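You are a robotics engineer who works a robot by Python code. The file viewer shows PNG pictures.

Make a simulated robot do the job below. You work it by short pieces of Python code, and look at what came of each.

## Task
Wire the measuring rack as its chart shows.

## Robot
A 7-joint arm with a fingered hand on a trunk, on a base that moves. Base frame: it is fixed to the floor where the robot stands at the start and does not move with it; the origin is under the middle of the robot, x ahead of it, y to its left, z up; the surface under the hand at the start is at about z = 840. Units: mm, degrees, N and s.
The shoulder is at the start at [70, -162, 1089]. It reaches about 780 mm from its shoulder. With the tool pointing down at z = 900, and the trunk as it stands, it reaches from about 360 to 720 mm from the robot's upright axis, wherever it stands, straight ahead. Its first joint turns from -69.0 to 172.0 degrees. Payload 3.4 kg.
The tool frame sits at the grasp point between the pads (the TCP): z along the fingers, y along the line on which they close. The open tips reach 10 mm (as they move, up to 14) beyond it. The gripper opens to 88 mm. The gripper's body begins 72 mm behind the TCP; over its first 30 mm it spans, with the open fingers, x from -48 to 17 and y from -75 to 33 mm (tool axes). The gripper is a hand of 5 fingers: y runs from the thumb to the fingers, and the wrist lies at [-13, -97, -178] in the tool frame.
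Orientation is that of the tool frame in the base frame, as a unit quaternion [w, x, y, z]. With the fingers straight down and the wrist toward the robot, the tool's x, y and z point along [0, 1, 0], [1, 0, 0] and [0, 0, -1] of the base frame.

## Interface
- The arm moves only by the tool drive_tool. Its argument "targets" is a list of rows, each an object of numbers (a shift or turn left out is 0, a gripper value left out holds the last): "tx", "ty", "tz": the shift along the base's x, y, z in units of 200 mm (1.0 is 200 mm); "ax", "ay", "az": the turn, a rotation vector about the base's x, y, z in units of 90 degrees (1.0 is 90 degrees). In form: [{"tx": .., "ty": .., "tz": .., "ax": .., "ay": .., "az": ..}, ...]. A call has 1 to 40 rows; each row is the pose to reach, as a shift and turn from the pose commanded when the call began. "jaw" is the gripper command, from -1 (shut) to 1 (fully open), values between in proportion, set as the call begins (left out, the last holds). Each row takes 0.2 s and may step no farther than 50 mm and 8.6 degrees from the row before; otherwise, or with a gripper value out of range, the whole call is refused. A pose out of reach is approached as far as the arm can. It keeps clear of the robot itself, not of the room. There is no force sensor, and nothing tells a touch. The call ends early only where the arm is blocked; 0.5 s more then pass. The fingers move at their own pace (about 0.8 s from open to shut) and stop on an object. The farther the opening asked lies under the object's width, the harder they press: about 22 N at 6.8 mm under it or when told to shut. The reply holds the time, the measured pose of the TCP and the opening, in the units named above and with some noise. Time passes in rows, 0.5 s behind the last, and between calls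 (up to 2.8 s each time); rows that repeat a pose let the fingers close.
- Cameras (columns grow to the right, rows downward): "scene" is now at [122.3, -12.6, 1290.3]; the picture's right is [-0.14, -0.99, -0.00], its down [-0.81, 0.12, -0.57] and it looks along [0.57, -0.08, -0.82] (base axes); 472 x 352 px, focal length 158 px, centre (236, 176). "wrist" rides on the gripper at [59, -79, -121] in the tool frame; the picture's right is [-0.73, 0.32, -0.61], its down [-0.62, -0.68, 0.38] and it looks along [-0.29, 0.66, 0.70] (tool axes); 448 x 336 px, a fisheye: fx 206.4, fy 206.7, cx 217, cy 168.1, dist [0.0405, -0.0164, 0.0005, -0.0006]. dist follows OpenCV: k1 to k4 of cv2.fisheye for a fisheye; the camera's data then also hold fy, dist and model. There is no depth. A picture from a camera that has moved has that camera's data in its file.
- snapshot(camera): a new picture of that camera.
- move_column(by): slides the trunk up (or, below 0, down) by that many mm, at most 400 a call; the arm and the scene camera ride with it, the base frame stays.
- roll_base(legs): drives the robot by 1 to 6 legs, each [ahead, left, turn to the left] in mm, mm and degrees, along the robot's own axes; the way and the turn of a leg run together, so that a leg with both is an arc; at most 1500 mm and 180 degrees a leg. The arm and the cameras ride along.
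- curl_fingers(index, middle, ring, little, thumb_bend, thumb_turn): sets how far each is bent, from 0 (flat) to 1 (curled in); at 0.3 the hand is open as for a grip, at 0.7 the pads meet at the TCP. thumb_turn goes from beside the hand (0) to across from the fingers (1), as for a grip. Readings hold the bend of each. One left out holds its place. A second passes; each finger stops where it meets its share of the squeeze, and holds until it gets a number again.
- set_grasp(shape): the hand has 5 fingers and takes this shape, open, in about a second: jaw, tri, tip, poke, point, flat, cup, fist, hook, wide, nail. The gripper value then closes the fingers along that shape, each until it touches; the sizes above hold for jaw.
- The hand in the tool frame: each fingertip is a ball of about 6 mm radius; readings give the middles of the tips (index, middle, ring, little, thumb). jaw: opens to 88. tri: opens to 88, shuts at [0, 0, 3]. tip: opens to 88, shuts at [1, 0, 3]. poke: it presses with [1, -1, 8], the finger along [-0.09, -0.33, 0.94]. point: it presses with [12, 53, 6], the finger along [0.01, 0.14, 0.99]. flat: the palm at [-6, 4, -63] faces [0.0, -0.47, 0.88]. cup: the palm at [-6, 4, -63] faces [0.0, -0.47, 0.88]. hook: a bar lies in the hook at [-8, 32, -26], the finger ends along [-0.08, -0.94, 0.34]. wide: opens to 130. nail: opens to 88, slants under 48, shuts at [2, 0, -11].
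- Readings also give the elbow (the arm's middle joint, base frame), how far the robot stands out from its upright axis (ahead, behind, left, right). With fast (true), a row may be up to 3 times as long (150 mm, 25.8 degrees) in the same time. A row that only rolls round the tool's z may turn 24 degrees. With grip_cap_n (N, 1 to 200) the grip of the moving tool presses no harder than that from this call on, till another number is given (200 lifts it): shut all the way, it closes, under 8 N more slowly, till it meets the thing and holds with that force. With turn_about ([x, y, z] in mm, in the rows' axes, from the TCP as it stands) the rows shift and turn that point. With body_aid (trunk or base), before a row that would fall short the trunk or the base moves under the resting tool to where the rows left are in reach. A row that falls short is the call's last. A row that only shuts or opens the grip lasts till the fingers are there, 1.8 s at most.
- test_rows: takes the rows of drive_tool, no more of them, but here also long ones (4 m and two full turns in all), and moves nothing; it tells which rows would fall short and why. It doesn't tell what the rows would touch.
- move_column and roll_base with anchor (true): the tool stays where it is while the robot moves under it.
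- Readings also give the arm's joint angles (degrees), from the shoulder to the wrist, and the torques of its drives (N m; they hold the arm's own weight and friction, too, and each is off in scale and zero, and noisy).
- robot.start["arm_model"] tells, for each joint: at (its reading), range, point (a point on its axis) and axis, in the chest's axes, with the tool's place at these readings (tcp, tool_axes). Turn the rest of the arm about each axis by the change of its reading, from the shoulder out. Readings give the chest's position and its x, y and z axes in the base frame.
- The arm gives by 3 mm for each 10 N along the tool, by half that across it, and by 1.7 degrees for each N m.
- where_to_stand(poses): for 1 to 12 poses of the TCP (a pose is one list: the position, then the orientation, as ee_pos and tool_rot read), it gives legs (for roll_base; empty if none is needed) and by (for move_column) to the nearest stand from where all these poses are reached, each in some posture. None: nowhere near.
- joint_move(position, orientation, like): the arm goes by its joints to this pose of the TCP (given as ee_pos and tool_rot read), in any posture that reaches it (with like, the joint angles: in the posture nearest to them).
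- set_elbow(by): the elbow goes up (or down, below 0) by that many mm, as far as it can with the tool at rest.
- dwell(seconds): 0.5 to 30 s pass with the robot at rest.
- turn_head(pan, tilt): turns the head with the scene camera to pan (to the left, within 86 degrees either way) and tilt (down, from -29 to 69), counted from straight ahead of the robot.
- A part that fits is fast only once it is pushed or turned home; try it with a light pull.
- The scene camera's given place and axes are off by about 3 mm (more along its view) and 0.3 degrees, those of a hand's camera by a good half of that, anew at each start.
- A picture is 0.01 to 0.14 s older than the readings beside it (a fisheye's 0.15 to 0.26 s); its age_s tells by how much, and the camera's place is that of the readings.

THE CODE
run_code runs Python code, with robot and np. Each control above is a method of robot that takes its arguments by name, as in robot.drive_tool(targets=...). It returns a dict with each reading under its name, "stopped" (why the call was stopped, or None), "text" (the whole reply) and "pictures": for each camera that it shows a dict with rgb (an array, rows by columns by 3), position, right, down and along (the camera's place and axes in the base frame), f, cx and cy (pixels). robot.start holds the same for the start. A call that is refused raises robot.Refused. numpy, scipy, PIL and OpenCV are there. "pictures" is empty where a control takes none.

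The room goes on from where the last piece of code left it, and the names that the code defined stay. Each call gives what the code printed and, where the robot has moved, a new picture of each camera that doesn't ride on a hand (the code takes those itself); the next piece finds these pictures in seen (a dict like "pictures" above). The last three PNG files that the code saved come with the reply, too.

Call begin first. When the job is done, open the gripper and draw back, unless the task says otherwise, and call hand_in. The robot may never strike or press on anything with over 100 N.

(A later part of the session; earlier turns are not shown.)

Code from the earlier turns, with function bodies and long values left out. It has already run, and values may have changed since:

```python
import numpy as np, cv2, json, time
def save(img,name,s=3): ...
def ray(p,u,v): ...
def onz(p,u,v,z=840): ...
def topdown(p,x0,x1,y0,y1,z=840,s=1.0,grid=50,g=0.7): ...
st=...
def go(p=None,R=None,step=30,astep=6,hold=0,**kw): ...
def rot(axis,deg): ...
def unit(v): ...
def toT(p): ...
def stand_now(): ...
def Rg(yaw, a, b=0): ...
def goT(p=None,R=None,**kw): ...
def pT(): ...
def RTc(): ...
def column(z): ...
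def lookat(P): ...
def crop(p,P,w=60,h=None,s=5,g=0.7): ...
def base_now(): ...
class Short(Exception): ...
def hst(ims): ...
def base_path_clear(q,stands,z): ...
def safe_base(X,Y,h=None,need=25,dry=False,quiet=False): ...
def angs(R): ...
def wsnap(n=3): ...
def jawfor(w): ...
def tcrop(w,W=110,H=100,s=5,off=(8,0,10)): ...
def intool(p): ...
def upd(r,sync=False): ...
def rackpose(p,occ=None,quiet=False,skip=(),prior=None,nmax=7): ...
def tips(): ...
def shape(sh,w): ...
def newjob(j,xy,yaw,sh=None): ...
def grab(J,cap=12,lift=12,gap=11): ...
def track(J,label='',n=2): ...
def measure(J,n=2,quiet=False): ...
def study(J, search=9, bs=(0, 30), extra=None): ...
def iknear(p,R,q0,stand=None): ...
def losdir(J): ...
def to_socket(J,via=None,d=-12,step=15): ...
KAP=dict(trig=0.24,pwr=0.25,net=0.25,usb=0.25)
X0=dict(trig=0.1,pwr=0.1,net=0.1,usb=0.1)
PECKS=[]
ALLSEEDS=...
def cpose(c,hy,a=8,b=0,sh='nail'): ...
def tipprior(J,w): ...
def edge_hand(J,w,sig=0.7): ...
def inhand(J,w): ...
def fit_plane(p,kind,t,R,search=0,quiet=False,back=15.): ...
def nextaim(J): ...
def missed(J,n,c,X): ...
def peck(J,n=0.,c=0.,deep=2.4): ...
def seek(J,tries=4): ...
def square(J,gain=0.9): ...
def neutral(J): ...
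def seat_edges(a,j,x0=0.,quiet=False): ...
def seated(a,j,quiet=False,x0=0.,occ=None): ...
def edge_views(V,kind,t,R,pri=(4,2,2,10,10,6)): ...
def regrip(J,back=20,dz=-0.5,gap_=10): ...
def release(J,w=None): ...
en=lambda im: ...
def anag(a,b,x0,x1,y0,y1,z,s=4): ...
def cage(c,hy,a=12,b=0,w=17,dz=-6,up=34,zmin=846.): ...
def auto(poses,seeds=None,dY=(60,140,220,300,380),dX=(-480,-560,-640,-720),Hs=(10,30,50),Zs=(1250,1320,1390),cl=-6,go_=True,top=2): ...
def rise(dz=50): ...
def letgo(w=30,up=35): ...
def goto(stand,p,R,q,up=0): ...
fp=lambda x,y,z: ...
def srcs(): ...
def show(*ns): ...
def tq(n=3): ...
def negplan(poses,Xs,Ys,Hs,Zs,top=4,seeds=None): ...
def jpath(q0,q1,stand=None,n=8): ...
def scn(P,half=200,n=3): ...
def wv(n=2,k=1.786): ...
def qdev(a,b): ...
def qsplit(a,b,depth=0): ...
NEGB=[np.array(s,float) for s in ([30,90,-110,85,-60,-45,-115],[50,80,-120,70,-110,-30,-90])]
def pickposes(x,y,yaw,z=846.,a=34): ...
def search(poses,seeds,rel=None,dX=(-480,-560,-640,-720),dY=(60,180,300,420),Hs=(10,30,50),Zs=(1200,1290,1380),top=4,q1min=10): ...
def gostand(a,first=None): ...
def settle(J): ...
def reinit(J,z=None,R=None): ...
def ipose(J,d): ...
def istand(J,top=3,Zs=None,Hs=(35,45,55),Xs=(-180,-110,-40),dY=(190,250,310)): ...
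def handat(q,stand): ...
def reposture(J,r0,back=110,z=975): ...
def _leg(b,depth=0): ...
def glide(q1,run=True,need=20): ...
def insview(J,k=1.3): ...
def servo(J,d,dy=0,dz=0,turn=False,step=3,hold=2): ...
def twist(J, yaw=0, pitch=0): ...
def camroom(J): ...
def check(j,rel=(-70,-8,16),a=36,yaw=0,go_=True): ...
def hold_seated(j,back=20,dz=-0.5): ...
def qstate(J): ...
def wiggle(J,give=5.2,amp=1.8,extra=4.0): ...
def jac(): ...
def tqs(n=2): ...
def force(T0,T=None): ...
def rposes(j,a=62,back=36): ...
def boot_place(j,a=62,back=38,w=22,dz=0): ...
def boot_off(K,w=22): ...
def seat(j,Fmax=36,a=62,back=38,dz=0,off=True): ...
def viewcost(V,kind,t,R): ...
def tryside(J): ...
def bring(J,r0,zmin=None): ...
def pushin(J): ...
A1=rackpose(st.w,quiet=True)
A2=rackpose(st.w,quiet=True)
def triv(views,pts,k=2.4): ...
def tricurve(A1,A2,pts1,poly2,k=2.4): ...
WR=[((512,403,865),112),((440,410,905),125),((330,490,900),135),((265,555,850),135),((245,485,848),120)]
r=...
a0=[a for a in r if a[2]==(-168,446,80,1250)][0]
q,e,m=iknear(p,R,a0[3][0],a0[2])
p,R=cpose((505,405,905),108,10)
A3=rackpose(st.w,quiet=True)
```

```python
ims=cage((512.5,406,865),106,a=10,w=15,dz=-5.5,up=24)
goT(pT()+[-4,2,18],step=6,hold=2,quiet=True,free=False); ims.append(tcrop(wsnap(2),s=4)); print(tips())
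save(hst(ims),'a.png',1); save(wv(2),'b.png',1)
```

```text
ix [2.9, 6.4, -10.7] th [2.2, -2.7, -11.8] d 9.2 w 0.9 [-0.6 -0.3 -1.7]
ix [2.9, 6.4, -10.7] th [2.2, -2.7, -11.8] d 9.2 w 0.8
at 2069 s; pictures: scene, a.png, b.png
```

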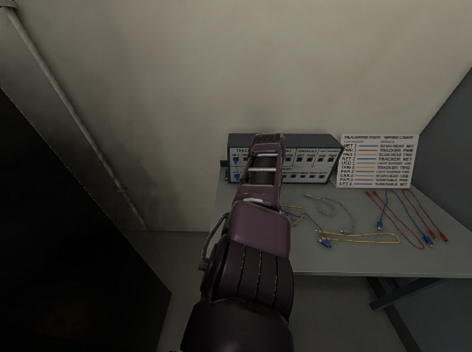

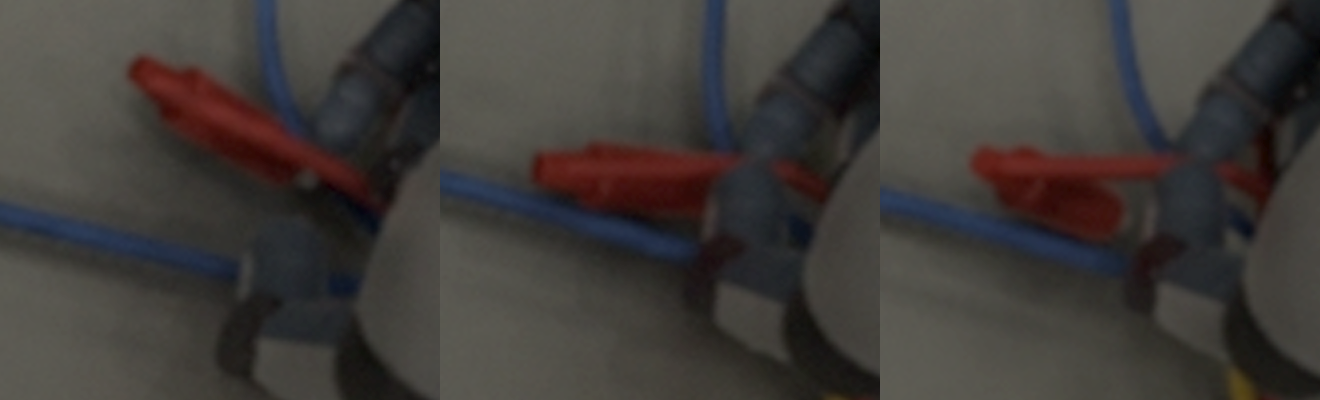

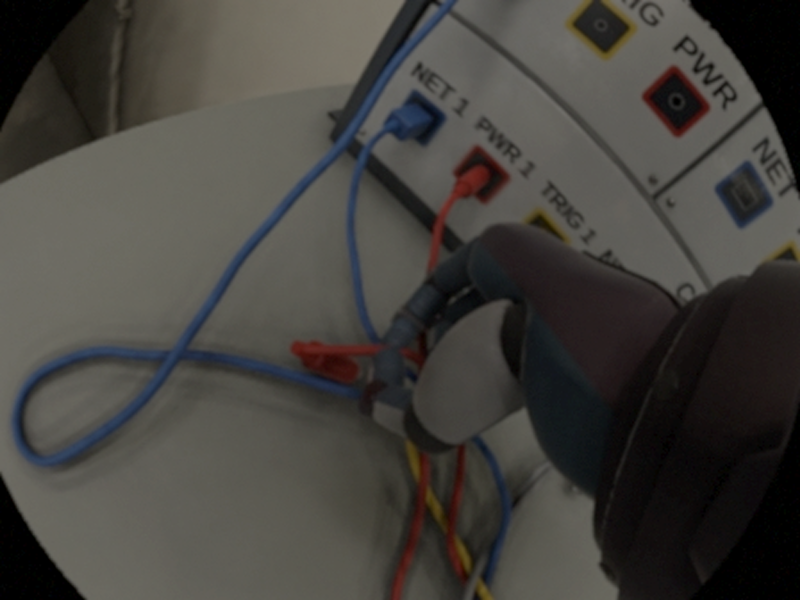

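```python
goT(pT()+[-20,-3,55],step=8,quiet=True,free=False); im1=wv()
goT(pT()+[-60,0,50],step=8,hold=1,quiet=True,free=False); print(tips(),toT(st.mp-st.p).round(1),pT())
save(hst([im1,wv()]),'a.png',1)
```

```text
ix [2.9, 6.4, -10.7] th [2.2, -2.7, -11.8] d 9.2 w 0.8 [0.6 0.1 0.8] [429.66 405.52 972.51]
at 2075 s; pictures: scene, a.png
```

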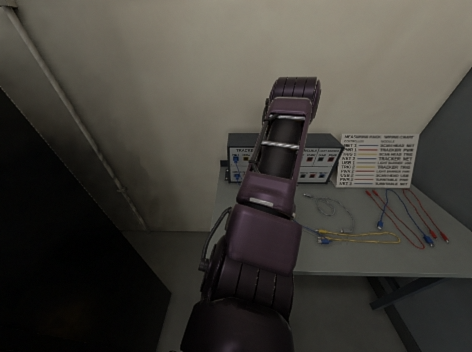

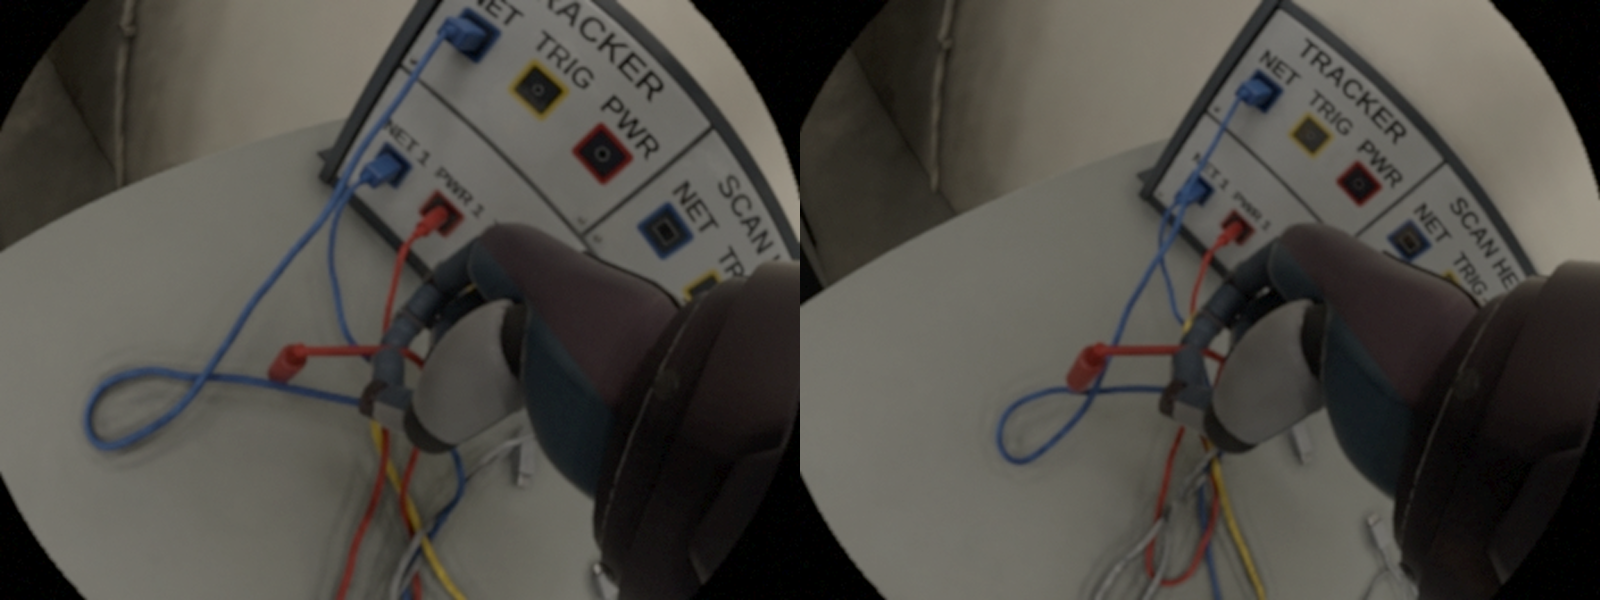

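```python
s=stand_now(); safe_base(s[0]-120,s[1]+25,s[2],quiet=True,need=25); print(tips(),pT())
lookat((480,380,860)); save(hst([wv(),scn((480,380,880),190)]),'a.png',1)
```

```text
ix [2.9, 6.4, -10.7] th [2.2, -2.7, -11.8] d 9.2 w 0.8 [312.75 429.26 971.7 ]
at 2078 s; pictures: scene, a.png
```

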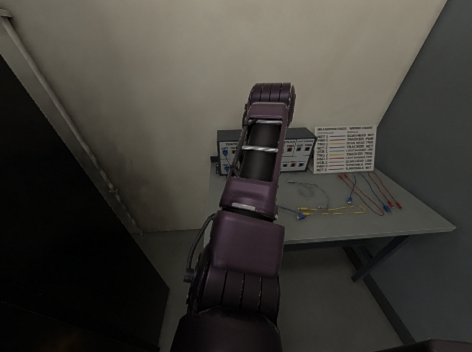

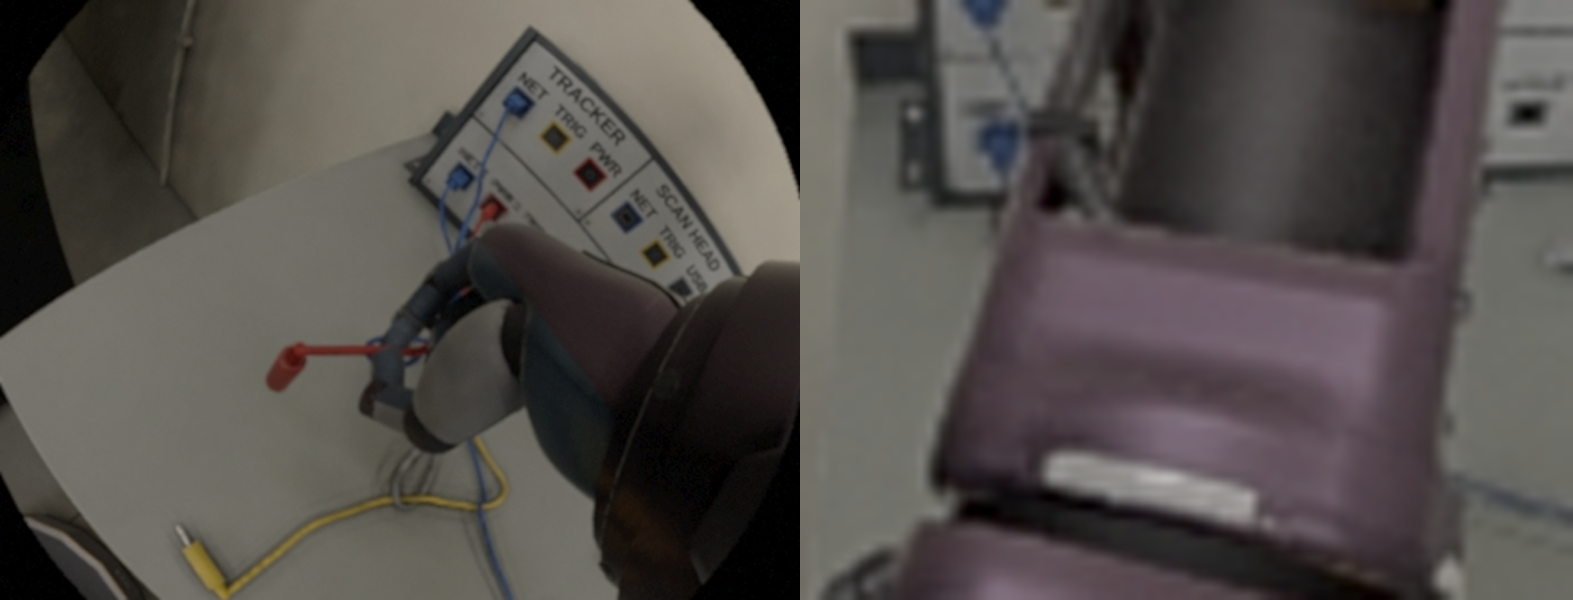

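```python
w=st.w; k=1.786
print('yellow B',onz(w,205/k,568/k,846),onz(w,180/k,528/k,846)); print(pT()+RTc()@[2,-0.6,-11.5])
save(topdown(w,160,620,200,620,z=846,s=1.8,grid=20),'a.png',1)
```

```text
yellow B [198.68 406.93 846.  ] [206.41 434.95 846.  ]
[312.21 429.11 983.37]
at 2078 s; pictures: a.png
```

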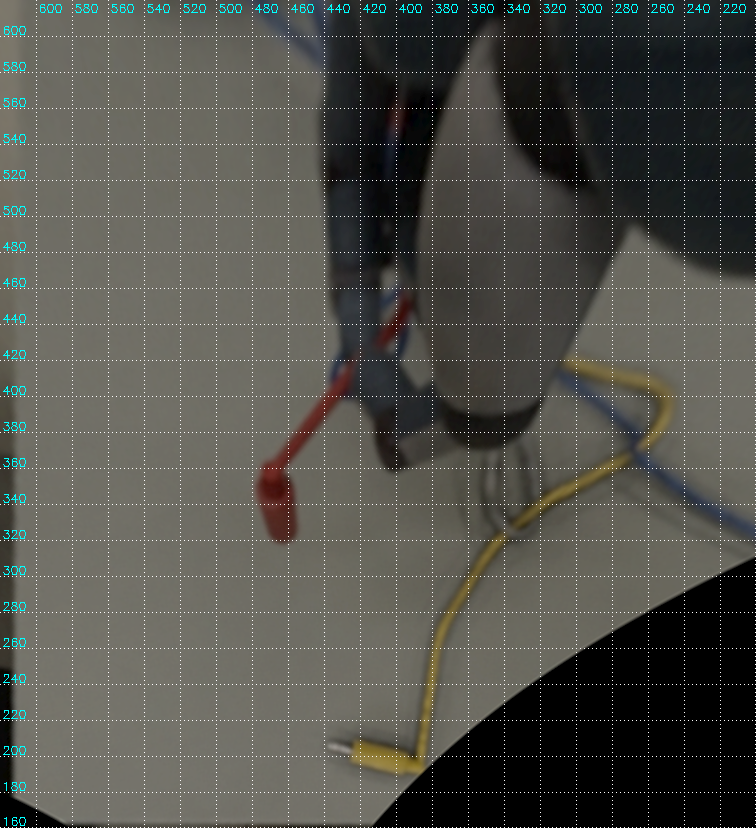

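```python
Pc=np.array([2,-0.6,-11.5]); R=RTc()
def cgo(c,step=10,hold=0,R=None):
    R=RTc() if R is None else R
    goT(np.array(c,float)-R@Pc,R,step=step,hold=hold,quiet=True,free=False)
cgo((355,530,915),12,3); im1=wv()
cgo((353,528,888),6); cgo((338,512,868),5); cgo((320,490,853),5); cgo((308,474,849),5,2); im2=wv()
save(hst([im1,im2]),'a.png',1); print(tips())
```

```text
ix [2.9, 6.4, -10.7] th [2.2, -2.7, -11.8] d 9.2 w 0.7
at 2088 s; pictures: scene, a.png
```

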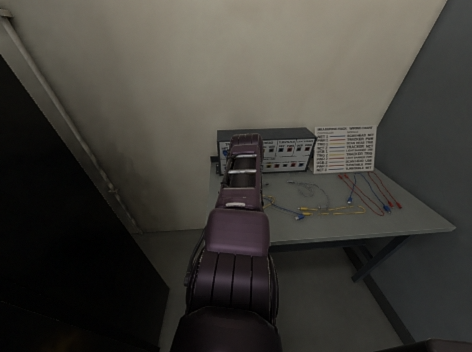

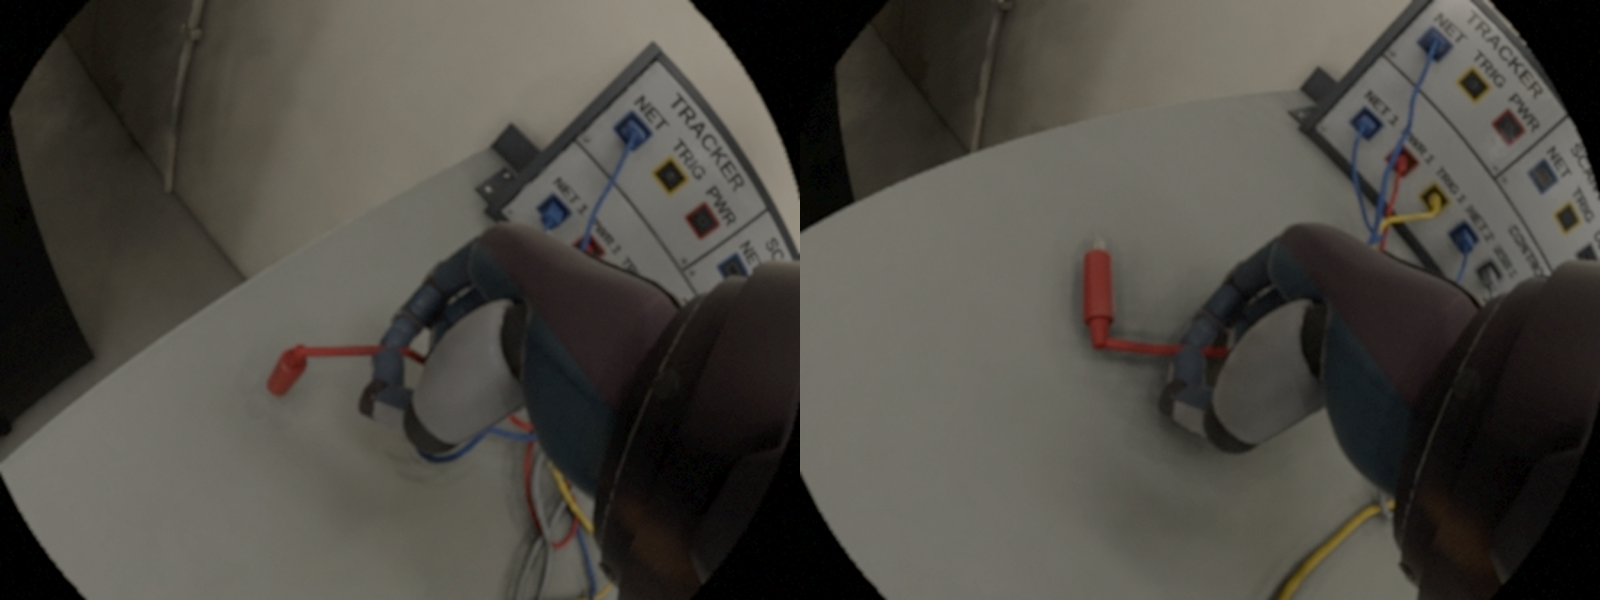

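```python
go(hold=4,jaw=jawfor(26),quiet=True,free=False); goT(pT()+[0,0,40],step=8,quiet=True,free=False); im0=wv()
goT(np.array([270,370,975.]),Rg(60,25),step=15,hold=3,quiet=True); im=wv(4)
save(hst([im0,im]),'a.png',1); save(topdown(st.w,200,660,180,600,z=848,s=2.2,grid=20),'b.png',1); print(st.q.round())
```

```text
[   8.  121. -120.  123.  -38.  -54. -123.]
at 2093 s; pictures: scene, a.png, b.png
```

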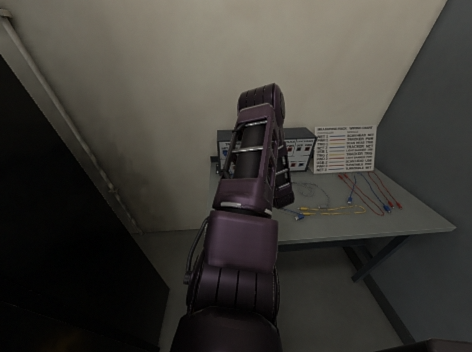

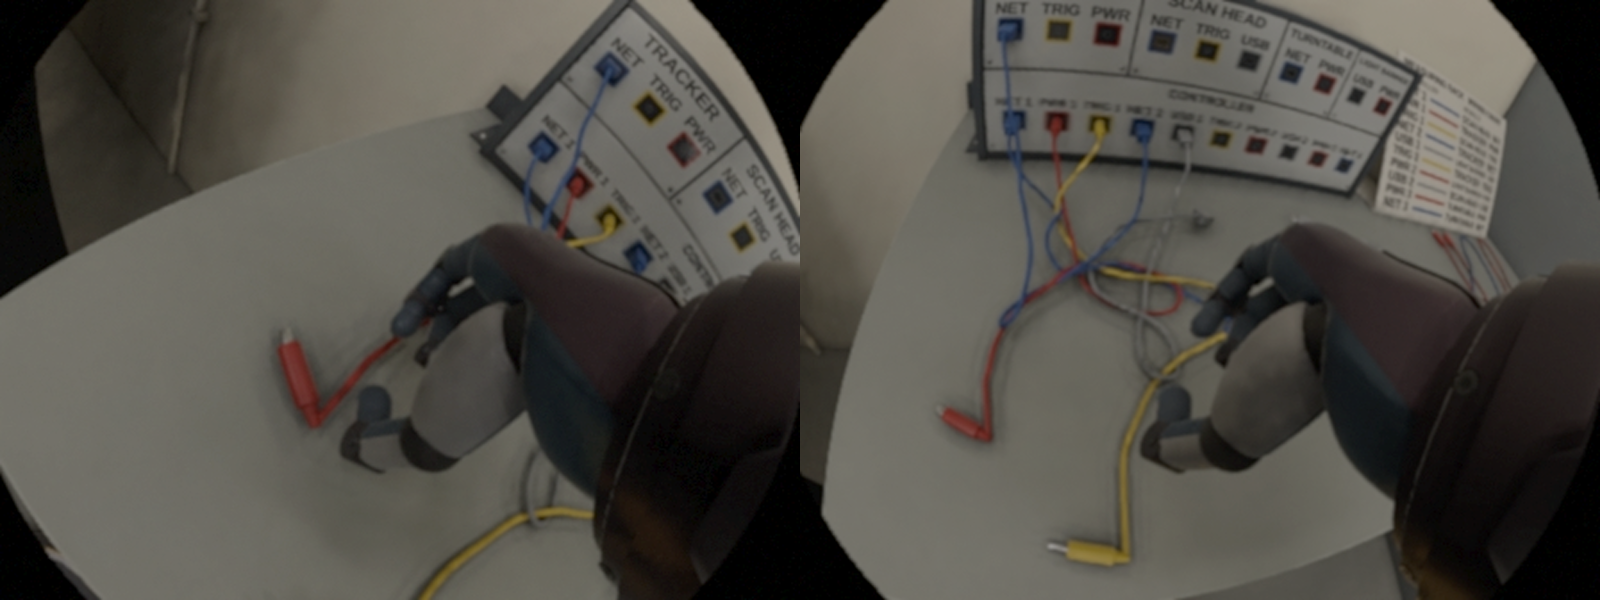

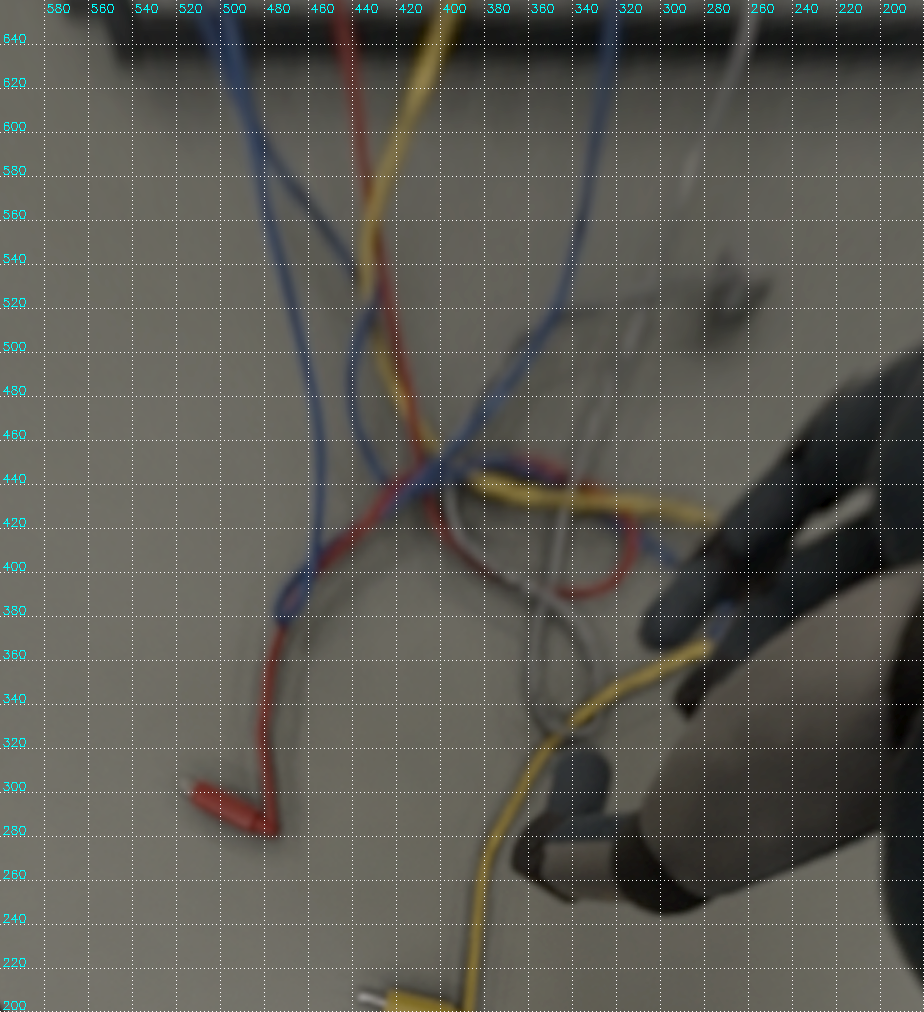

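```python
r=search(pickposes(301,510,63),[ALLSEEDS[0],NEGB[0]],dX=(-600,-680,-750),dY=(-400,-260,-120,0),Hs=(75,95,110),Zs=(1190,1270),top=4)
gostand(r[0]); shape('nail',26)
J=newjob(12,(301,510),63,'nail'); J.hy=None
im=study(J,9); settle(J); print(J.t,angs(J.R)); save(im,'a.png',1)
```

```text
22.6 42 (-388, 77, 95, 1190) [ 47  89 -84  52 -75  36 -77] [  51   88  -77   70 -137   55  -37]
21.0 42 (-388, 77, 75, 1190) [ 68  62 -85  46 -98  48 -73] [  82   59 -105   61 -136   59  -40]
27.4 42 (-388, 357, 95, 1270) [  -6   91 -108   61  -94  -36  -23] [ -10  103  -89   90  -16  -37 -114]
17.9 42 (-458, 217, 75, 1190) [  57   75  -79   40  -77   44 -100] [  64   80  -85   69 -139   49  -50]
stand [-384.   74.   95. 1190.] tcp [294. 464. 947.] q [ 47.  96. -72.  60. -84.  47. -74.]
views [300.  510.1 843.9] [64.1  1.6  0. ] pinch z 843.4
fit pwr [298.6 509.7 846.2] [63.7  0.   0. ] rms 7.6
[298.6  509.73 846.2 ] [63.73  0.    0.  ]
at 2108 s; pictures: scene, a.png
```

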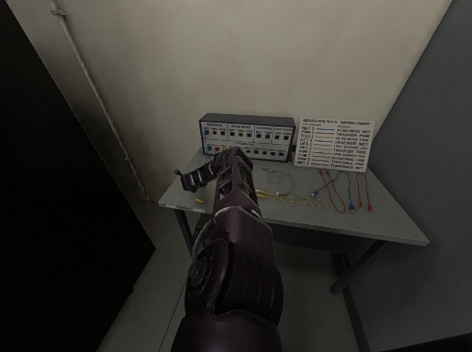

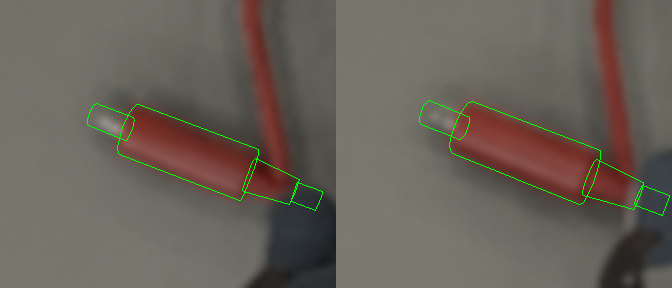

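```python
J.back=19; ims=grab(J,cap=12,lift=12)
goT(pT()+[5,-25,40],step=10,hold=1,quiet=True,free=False); ims.append(track(J,'up'))
save(hst(ims),'a.png',1); save(wv(),'b.png',1)
r=istand(J,Xs=(-240,-170,-100),dY=(220,309),Hs=(35,50),Zs=(1310,1370))
```

```text
off [-1.2 -0.3 -0.1] shut ix [3.5, 10.3, -10.7] th [0.8, -9.9, -12.8] d 20.5 w 11.0
fit pwr [304.3 503.4 846.2] [55.5  0.   0. ] rms 9.8
pinch in plug [-16.4  -0.1   0.7] in-hand a 33.9
lift trk [ 0.6 -0.8 -8.4] dp [ 0.5  0.8 -0.1  3.8 -4.7] rms 12 ix [3.0, 9.0, -11.2] th [0.8, -9.9, -12.8] d 19.1 w 7.0
up trk [ 0.8 -1.4 -3.9] dp [ 0.7  1.3 -0.2  0.9 -3.4] rms 11 ix [2.1, 8.0, -11.2] th [0.8, -9.9, -12.8] d 18.0 w 7.0
18.2 40 (-170, 616, 50, 1310) [  43   95  -85   90 -145   63   -5] [  50   77  -80   49 -136   52  -32]
13.2 40 (-100, 616, 50, 1310) [  34  102  -84  108 -150   68   10] [  31   91  -70   79 -142   60  -12]
10.6 40 (-100, 705, 35, 1310) [  46   94  -86  100 -153   64   -7] [  53   78  -81   68 -146   56  -28]
at 2118 s; pictures: scene, a.png, b.png
```

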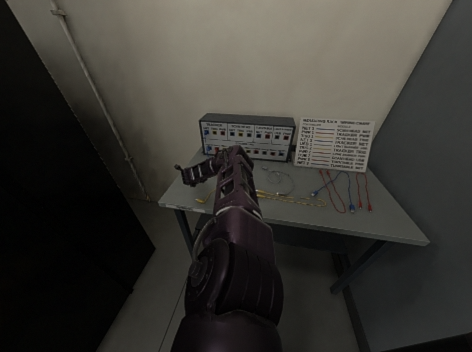

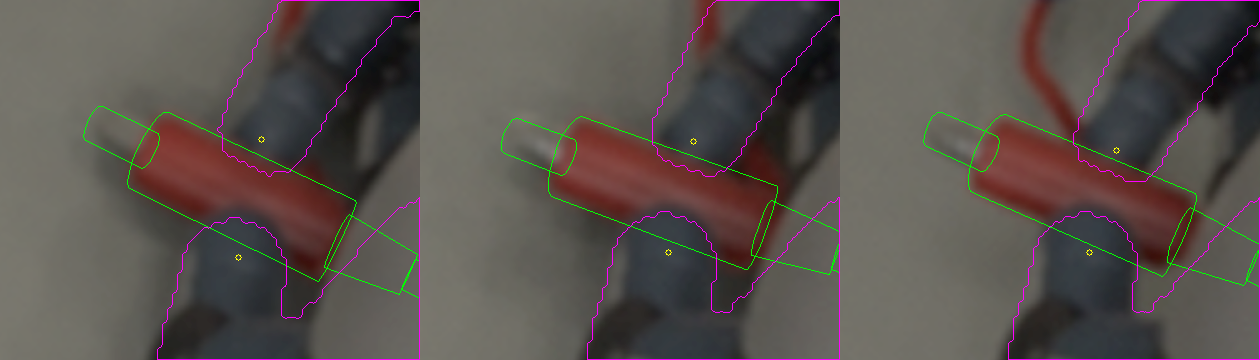

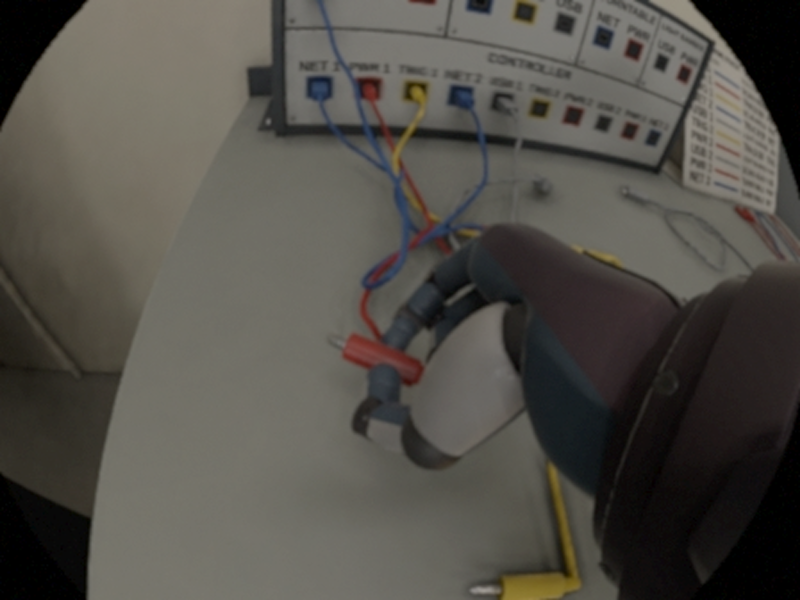

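```python
show('held','bayes','fit_track')
ims=[]
for i in range(2):
    upd(robot.dwell(seconds=1.5)); ims.append(track(J,'wait',3))
w=J.w; ims.append(tcrop(w,s=4)); save(hst(ims),'a.png',1)
```

```text
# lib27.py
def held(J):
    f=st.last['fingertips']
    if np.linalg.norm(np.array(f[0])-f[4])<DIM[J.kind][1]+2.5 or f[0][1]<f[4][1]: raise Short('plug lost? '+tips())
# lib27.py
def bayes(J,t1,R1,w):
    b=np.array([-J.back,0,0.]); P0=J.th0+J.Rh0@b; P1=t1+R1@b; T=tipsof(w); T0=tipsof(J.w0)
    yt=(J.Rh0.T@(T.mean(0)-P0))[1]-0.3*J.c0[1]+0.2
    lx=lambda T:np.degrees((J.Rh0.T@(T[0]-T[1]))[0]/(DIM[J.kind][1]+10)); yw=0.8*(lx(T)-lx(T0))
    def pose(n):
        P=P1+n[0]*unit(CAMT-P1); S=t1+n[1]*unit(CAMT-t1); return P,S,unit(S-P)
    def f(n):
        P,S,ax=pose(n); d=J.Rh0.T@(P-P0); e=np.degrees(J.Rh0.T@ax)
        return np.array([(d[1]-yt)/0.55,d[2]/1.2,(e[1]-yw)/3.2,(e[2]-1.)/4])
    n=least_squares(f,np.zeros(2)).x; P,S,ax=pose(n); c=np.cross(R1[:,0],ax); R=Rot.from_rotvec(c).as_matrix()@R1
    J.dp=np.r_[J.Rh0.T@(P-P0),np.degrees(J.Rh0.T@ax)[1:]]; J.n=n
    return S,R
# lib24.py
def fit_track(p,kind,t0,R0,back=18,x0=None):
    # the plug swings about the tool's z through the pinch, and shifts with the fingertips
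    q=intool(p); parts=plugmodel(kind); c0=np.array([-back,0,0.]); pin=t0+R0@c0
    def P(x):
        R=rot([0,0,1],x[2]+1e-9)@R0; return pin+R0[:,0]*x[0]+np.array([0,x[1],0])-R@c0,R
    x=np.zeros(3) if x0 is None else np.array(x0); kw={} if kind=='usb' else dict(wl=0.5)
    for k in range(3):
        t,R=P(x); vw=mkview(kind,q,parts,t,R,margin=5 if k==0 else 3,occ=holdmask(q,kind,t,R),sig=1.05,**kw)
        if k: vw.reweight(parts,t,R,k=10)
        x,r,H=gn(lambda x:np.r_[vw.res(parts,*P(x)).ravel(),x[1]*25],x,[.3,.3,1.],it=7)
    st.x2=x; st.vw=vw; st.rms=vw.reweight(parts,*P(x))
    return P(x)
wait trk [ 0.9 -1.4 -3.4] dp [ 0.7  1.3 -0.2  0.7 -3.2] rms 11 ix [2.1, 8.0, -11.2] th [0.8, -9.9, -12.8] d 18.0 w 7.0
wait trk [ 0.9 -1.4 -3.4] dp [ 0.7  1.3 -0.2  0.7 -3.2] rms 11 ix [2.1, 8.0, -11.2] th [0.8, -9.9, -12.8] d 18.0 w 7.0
at 2121 s; pictures: scene, a.png
```

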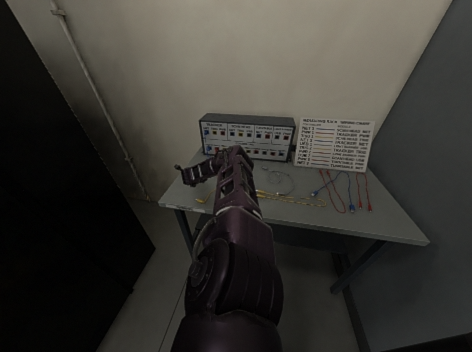

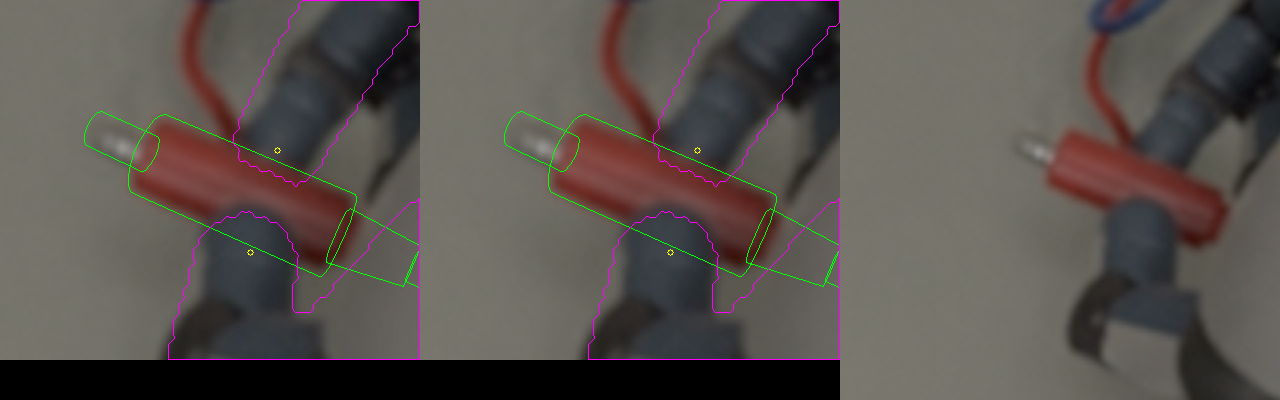

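```python
show('safe_base','baseto','base_now','stand_now','base_path_clear')
```

```text
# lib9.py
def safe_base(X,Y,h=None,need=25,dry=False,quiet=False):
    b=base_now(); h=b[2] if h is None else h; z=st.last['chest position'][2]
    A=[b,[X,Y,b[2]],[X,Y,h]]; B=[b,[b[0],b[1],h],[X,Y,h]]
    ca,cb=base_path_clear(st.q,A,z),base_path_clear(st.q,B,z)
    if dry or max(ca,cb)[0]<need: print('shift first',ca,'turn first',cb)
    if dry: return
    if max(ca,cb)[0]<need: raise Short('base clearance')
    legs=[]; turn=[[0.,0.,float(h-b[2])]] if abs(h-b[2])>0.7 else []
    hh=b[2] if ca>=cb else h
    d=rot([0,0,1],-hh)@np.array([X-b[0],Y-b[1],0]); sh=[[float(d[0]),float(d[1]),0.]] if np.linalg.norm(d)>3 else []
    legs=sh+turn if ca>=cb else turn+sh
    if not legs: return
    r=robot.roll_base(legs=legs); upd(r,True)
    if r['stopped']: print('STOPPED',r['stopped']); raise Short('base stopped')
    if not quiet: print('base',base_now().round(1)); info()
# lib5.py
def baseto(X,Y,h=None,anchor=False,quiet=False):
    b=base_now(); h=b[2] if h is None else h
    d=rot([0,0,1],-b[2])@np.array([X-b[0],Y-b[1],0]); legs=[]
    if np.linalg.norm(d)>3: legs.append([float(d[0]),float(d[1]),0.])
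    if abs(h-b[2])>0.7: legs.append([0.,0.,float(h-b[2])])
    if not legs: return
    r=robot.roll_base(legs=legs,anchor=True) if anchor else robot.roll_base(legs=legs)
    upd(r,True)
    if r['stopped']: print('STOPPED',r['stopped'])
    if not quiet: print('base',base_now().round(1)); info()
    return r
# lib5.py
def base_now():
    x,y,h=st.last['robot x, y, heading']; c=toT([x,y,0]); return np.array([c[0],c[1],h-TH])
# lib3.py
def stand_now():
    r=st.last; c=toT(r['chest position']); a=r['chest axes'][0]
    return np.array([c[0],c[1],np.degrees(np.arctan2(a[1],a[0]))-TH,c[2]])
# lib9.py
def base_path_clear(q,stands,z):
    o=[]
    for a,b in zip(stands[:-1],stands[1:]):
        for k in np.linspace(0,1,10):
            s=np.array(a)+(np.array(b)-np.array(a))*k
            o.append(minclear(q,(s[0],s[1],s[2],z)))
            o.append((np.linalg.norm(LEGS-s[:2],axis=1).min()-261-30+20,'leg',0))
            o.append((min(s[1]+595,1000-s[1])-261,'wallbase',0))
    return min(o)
at 2121 s; pictures: none, as the robot has not moved
```

```python
open('lib66.py','w').write('''
def orbit(X,Y,h,need=20,maxturn=18,via=None):
    b=base_now(); z=st.last['chest position'][2]; rel=rot([0,0,1],-b[2]+1e-9)@(np.r_[pT()[:2],0]-[b[0],b[1],0]); H0=pT()[:2]; H1=np.array([X,Y])+(rot([0,0,1],h+1e-9)@rel)[:2]
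    n=max(1,int(np.ceil(abs(h-b[2])/maxturn)))
    def at(u):
        hh=b[2]+(h-b[2])*u; H=H0+(H1-H0)*u
        if via is not None: H=H+4*u*(1-u)*(np.array(via)-(H0+H1)/2)
        return np.r_[H-(rot([0,0,1],hh+1e-9)@rel)[:2],hh]
    c=base_path_clear(st.q,[at(u) for u in np.linspace(0,1,2*n+1)],z)
    if c[0]<need: raise Short('orbit clearance %s'%(c,))
    for k in range(1,n+1):
        s=base_now(); T=at(k/n); th=np.radians(T[2]-s[2]); d=(rot([0,0,1],-s[2]+1e-9)@np.r_[T[:2]-s[:2],0])[:2]
        if abs(th)>1e-3: V=np.array([[np.sin(th),np.cos(th)-1],[1-np.cos(th),np.sin(th)]])/th; d=np.linalg.solve(V,d)
        r=robot.roll_base(legs=[[float(d[0]),float(d[1]),float(np.degrees(th))]]); upd(r,True)
        if r['stopped']: raise Short('base stopped %s'%r['stopped'])
        e=base_now()-T
        if np.abs(e[:2]).max()>25: print('orbit error',e.round())
    return H1
''')
exec(open('lib66.py').read())
goT(pT()+[10,-85,25],step=10,hold=1,quiet=True,free=False); track(J,'right'); im1=wv(); print(pT(),st.q.round())
print('end',handat(st.q,(-170,616,50,1190)))
# first third of the turn only, hand nearly at rest
b=base_now(); rel=rot([0,0,1],-b[2])@(np.r_[pT()[:2],0]-[b[0],b[1],0]); T=np.array([350,385])-(rot([0,0,1],80)@rel)[:2]
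orbit(T[0],T[1],80); print(base_now(),T,pT()); track(J,'orbit'); save(hst([im1,wv()]),'a.png',1)
```

```text
right trk [ 1.1 -1.4 -2.1] dp [ 0.9  1.3 -0.2  0.1 -2.6] rms 12 ix [2.1, 8.0, -11.2] th [0.8, -9.9, -12.8] d 18.0 w 7.0
[312.27 385.05 912.64] [  38.  104.  -86.   85. -142.   42.  -19.]
end [539.98 344.18 917.22]
[-403.33  268.86   80.2 ] [-407.63  268.26] [348.28 388.57 912.8 ]
orbit trk [ 0.8 -1.5 -1.7] dp [ 0.7  1.3 -0.3 -0.1 -2.4] rms 11 ix [2.1, 8.0, -11.2] th [0.8, -9.9, -12.8] d 18.0 w 7.0
at 2125 s; pictures: scene, a.png
```

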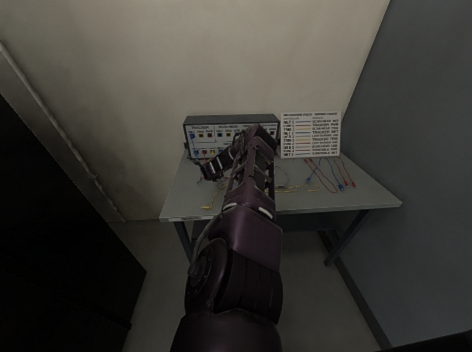

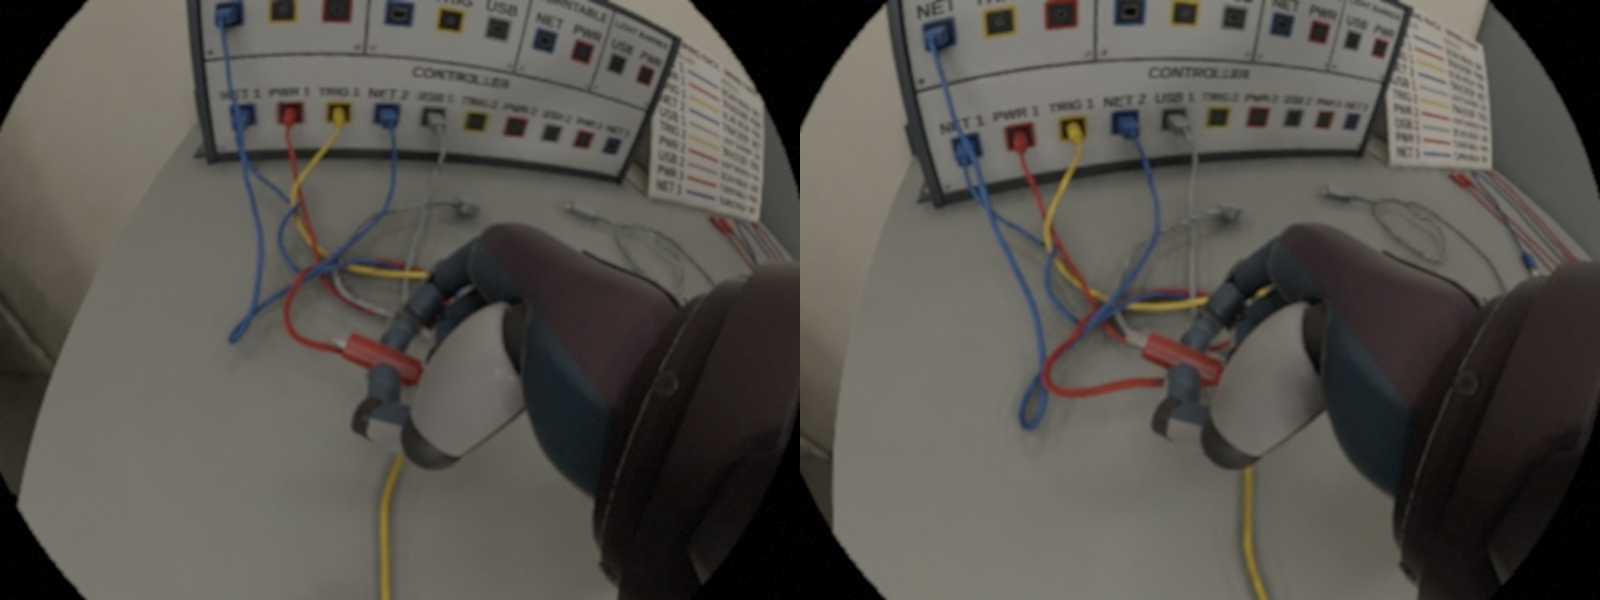

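```python
upd(robot.move_column(by=75),True); track(J,'up')
orbit(-185,625,50); track(J,'orbit'); print(pT(),st.q.round()); im1=wv()
upd(robot.move_column(by=35),True)
p,R=ipose(J,-70); goT(p,R,step=12,astep=4,hold=1,quiet=True); track(J,'near'); print(st.q.round())
to_socket(J,d=-14); print(st.q.round()); save(im1,'a.png',1); save(insview(J,1.6),'b.png',1)
```

```text
up trk [ 0.9 -1.5 -4.8] dp [ 0.7  1.3 -0.3  1.4 -3.9] rms 12 ix [2.1, 8.0, -11.2] th [0.8, -9.9, -12.8] d 18.0 w 6.9
orbit trk [ 1.  -1.5 -2.2] dp [ 0.8  1.3 -0.3  0.1 -2.6] rms 12 ix [2.1, 8.0, -11.2] th [0.8, -9.9, -12.8] d 18.0 w 6.9
[524.02 348.89 987.9 ] [  39.  104.  -86.   85. -142.   42.  -19.]
near trk [ 1.4 -1.6 -2.3] dp [ 1.3  1.3 -0.4  0.1 -2.6] rms 13 ix [2.1, 8.0, -11.2] th [0.8, -9.9, -12.8] d 18.0 w 6.8
[  42.   93.  -79.   80. -140.   60.  -16.]
  tip [-15.5  -0.3  -1.1] ang [ 0. -0. -1.] trk [ 0.9 -1.6 -3.1] dp [ 0.8  1.3 -0.4  0.5 -3. ] off [-0.6 -0.5 -1. ] n 5
[  45.   83.  -74.   59. -137.   55.  -30.]
at 2136 s; pictures: scene, a.png, b.png
```

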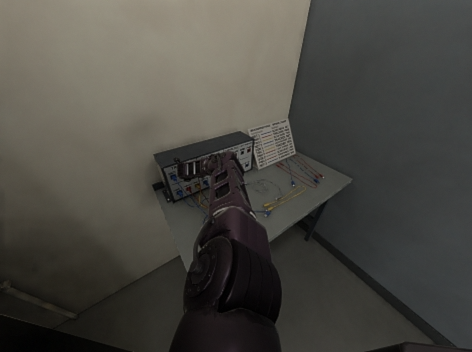

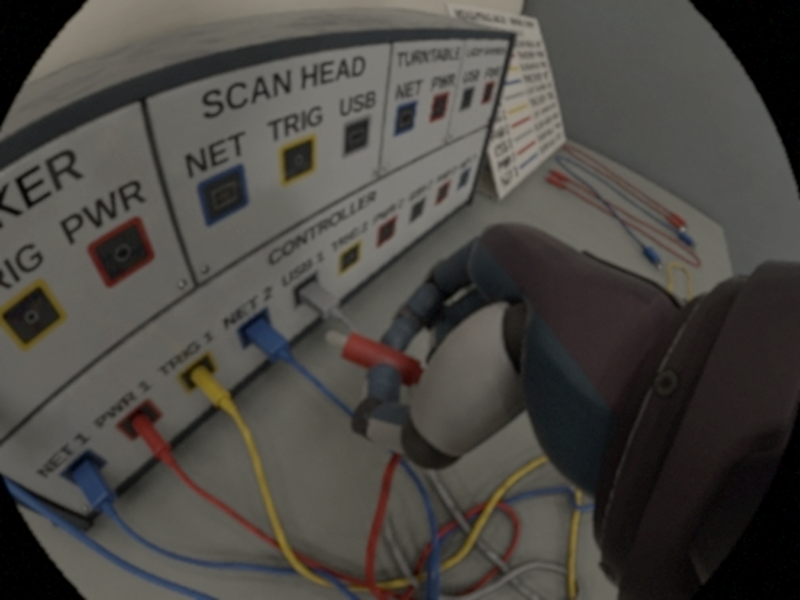

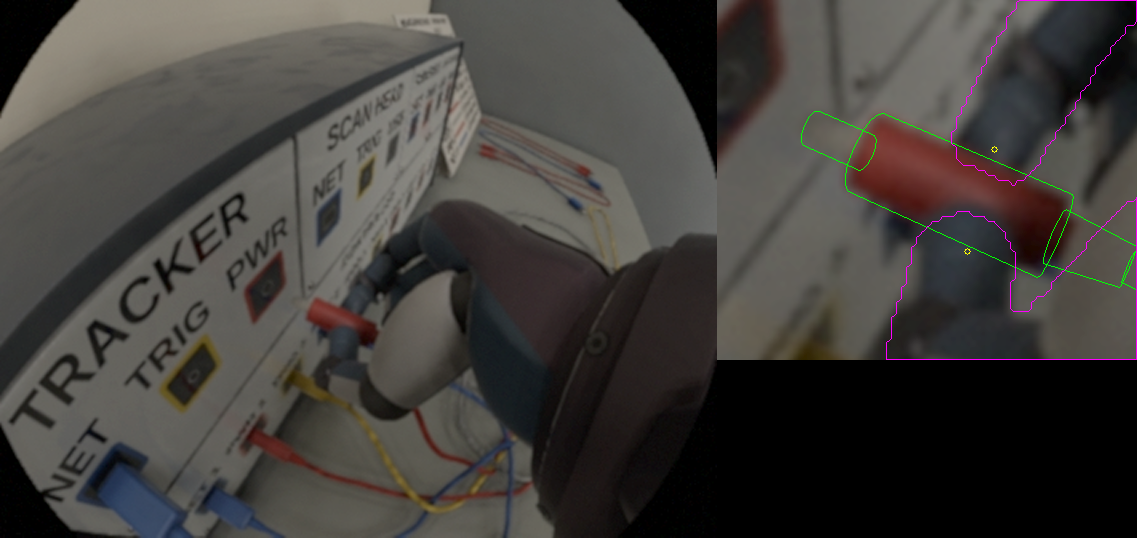

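```python
servo(J,-7,turn=True); measure(J); ok=seek(J,4); print(ok); save(insview(J,1.6),'a.png',1)
```

```text
tip [-6.1 -0.1  0.6] ang [ 0. -0. -1.] trk [ 1.1 -1.2 -3.7] dp [ 0.9  1.2 -0.   0.8 -3.3] off [ 0.3 -0.5 -0.7] n 5
peck 0.3 0.0 miss steps 6 X [-1.2, 0.7, 1.0, 1.4, 1.1] n,c 0.9 0.1 ang [-0. -1. -2.] dp [ 0.3  1.2  0.2  0.3 -4.1]
peck 2.6 0.0 miss steps 5 X [-3.4, -2.6, -0.4, 0.6, 0.3] n,c 2.3 0.4 ang [ 1. -3. -3.] dp [ 1.   1.2 -0.1  1.4 -6.2]
peck -0.4 0.0 miss steps 7 X [-0.5, -0.0, 1.2, 1.8, 1.5] n,c 0.1 -0.3 ang [ 1. -3. -4.] dp [ 0.6  1.  -0.5  2.1 -5.8]
peck 3.5 -0.1 miss steps 4 X [-2.4, 0.4, 0.1, 0.8, 1.3] n,c 3.7 0.1 ang [ 1.  4. -2.] dp [ 1.6  1.4 -1.7  3.1 -2.5]
False
at 2157 s; pictures: scene, a.png
```

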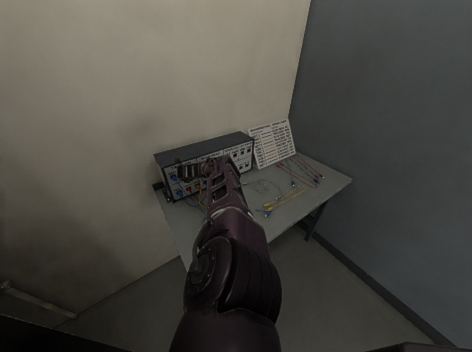

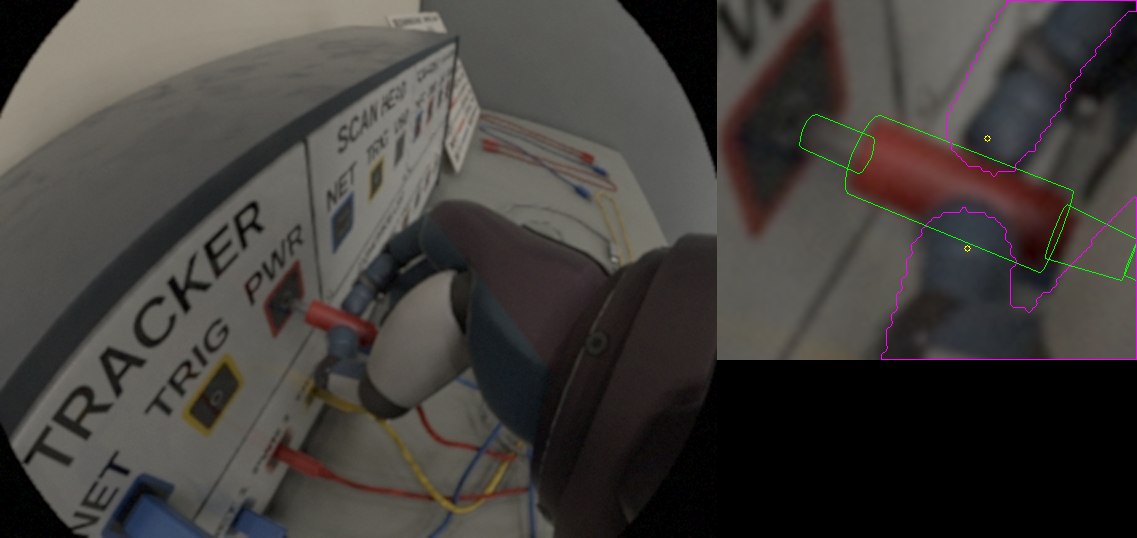

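```python
show('nextaim','missed','losdir'); print(X0,KAP,tips(),J.x2,J.dp,J.n,losdir(J))
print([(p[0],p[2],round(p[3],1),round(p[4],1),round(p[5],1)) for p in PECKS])
w=wsnap(8); a=intool(w); save(hst([crop(intool(J.w0),J.th0+J.Rh0@[-10,0,0],90,70,8),crop(a,J.th0+J.Rh0@[-10,0,0],90,70,8)]),'a.png',1)
```

```text
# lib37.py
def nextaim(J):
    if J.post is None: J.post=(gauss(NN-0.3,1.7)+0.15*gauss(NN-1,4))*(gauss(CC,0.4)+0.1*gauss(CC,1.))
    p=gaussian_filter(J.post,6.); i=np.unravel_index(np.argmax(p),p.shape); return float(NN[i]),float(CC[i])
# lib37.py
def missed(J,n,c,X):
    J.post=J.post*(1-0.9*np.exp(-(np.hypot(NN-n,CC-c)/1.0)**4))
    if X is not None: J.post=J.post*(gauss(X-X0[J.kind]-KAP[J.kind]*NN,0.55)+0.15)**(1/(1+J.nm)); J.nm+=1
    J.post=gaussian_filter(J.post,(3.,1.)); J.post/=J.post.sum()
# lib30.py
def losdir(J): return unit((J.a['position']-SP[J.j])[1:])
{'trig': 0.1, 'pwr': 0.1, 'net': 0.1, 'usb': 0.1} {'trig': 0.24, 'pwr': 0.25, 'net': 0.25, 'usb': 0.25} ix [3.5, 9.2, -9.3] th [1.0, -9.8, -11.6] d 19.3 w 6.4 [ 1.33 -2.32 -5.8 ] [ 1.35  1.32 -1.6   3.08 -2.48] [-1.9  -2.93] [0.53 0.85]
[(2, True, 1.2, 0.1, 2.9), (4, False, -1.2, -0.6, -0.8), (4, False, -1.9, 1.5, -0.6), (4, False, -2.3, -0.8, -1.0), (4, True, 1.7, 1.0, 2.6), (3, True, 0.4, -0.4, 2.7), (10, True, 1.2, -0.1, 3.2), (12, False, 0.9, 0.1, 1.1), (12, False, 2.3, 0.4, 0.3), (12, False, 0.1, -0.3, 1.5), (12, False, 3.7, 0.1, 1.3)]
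at 2157 s; pictures: a.png
```

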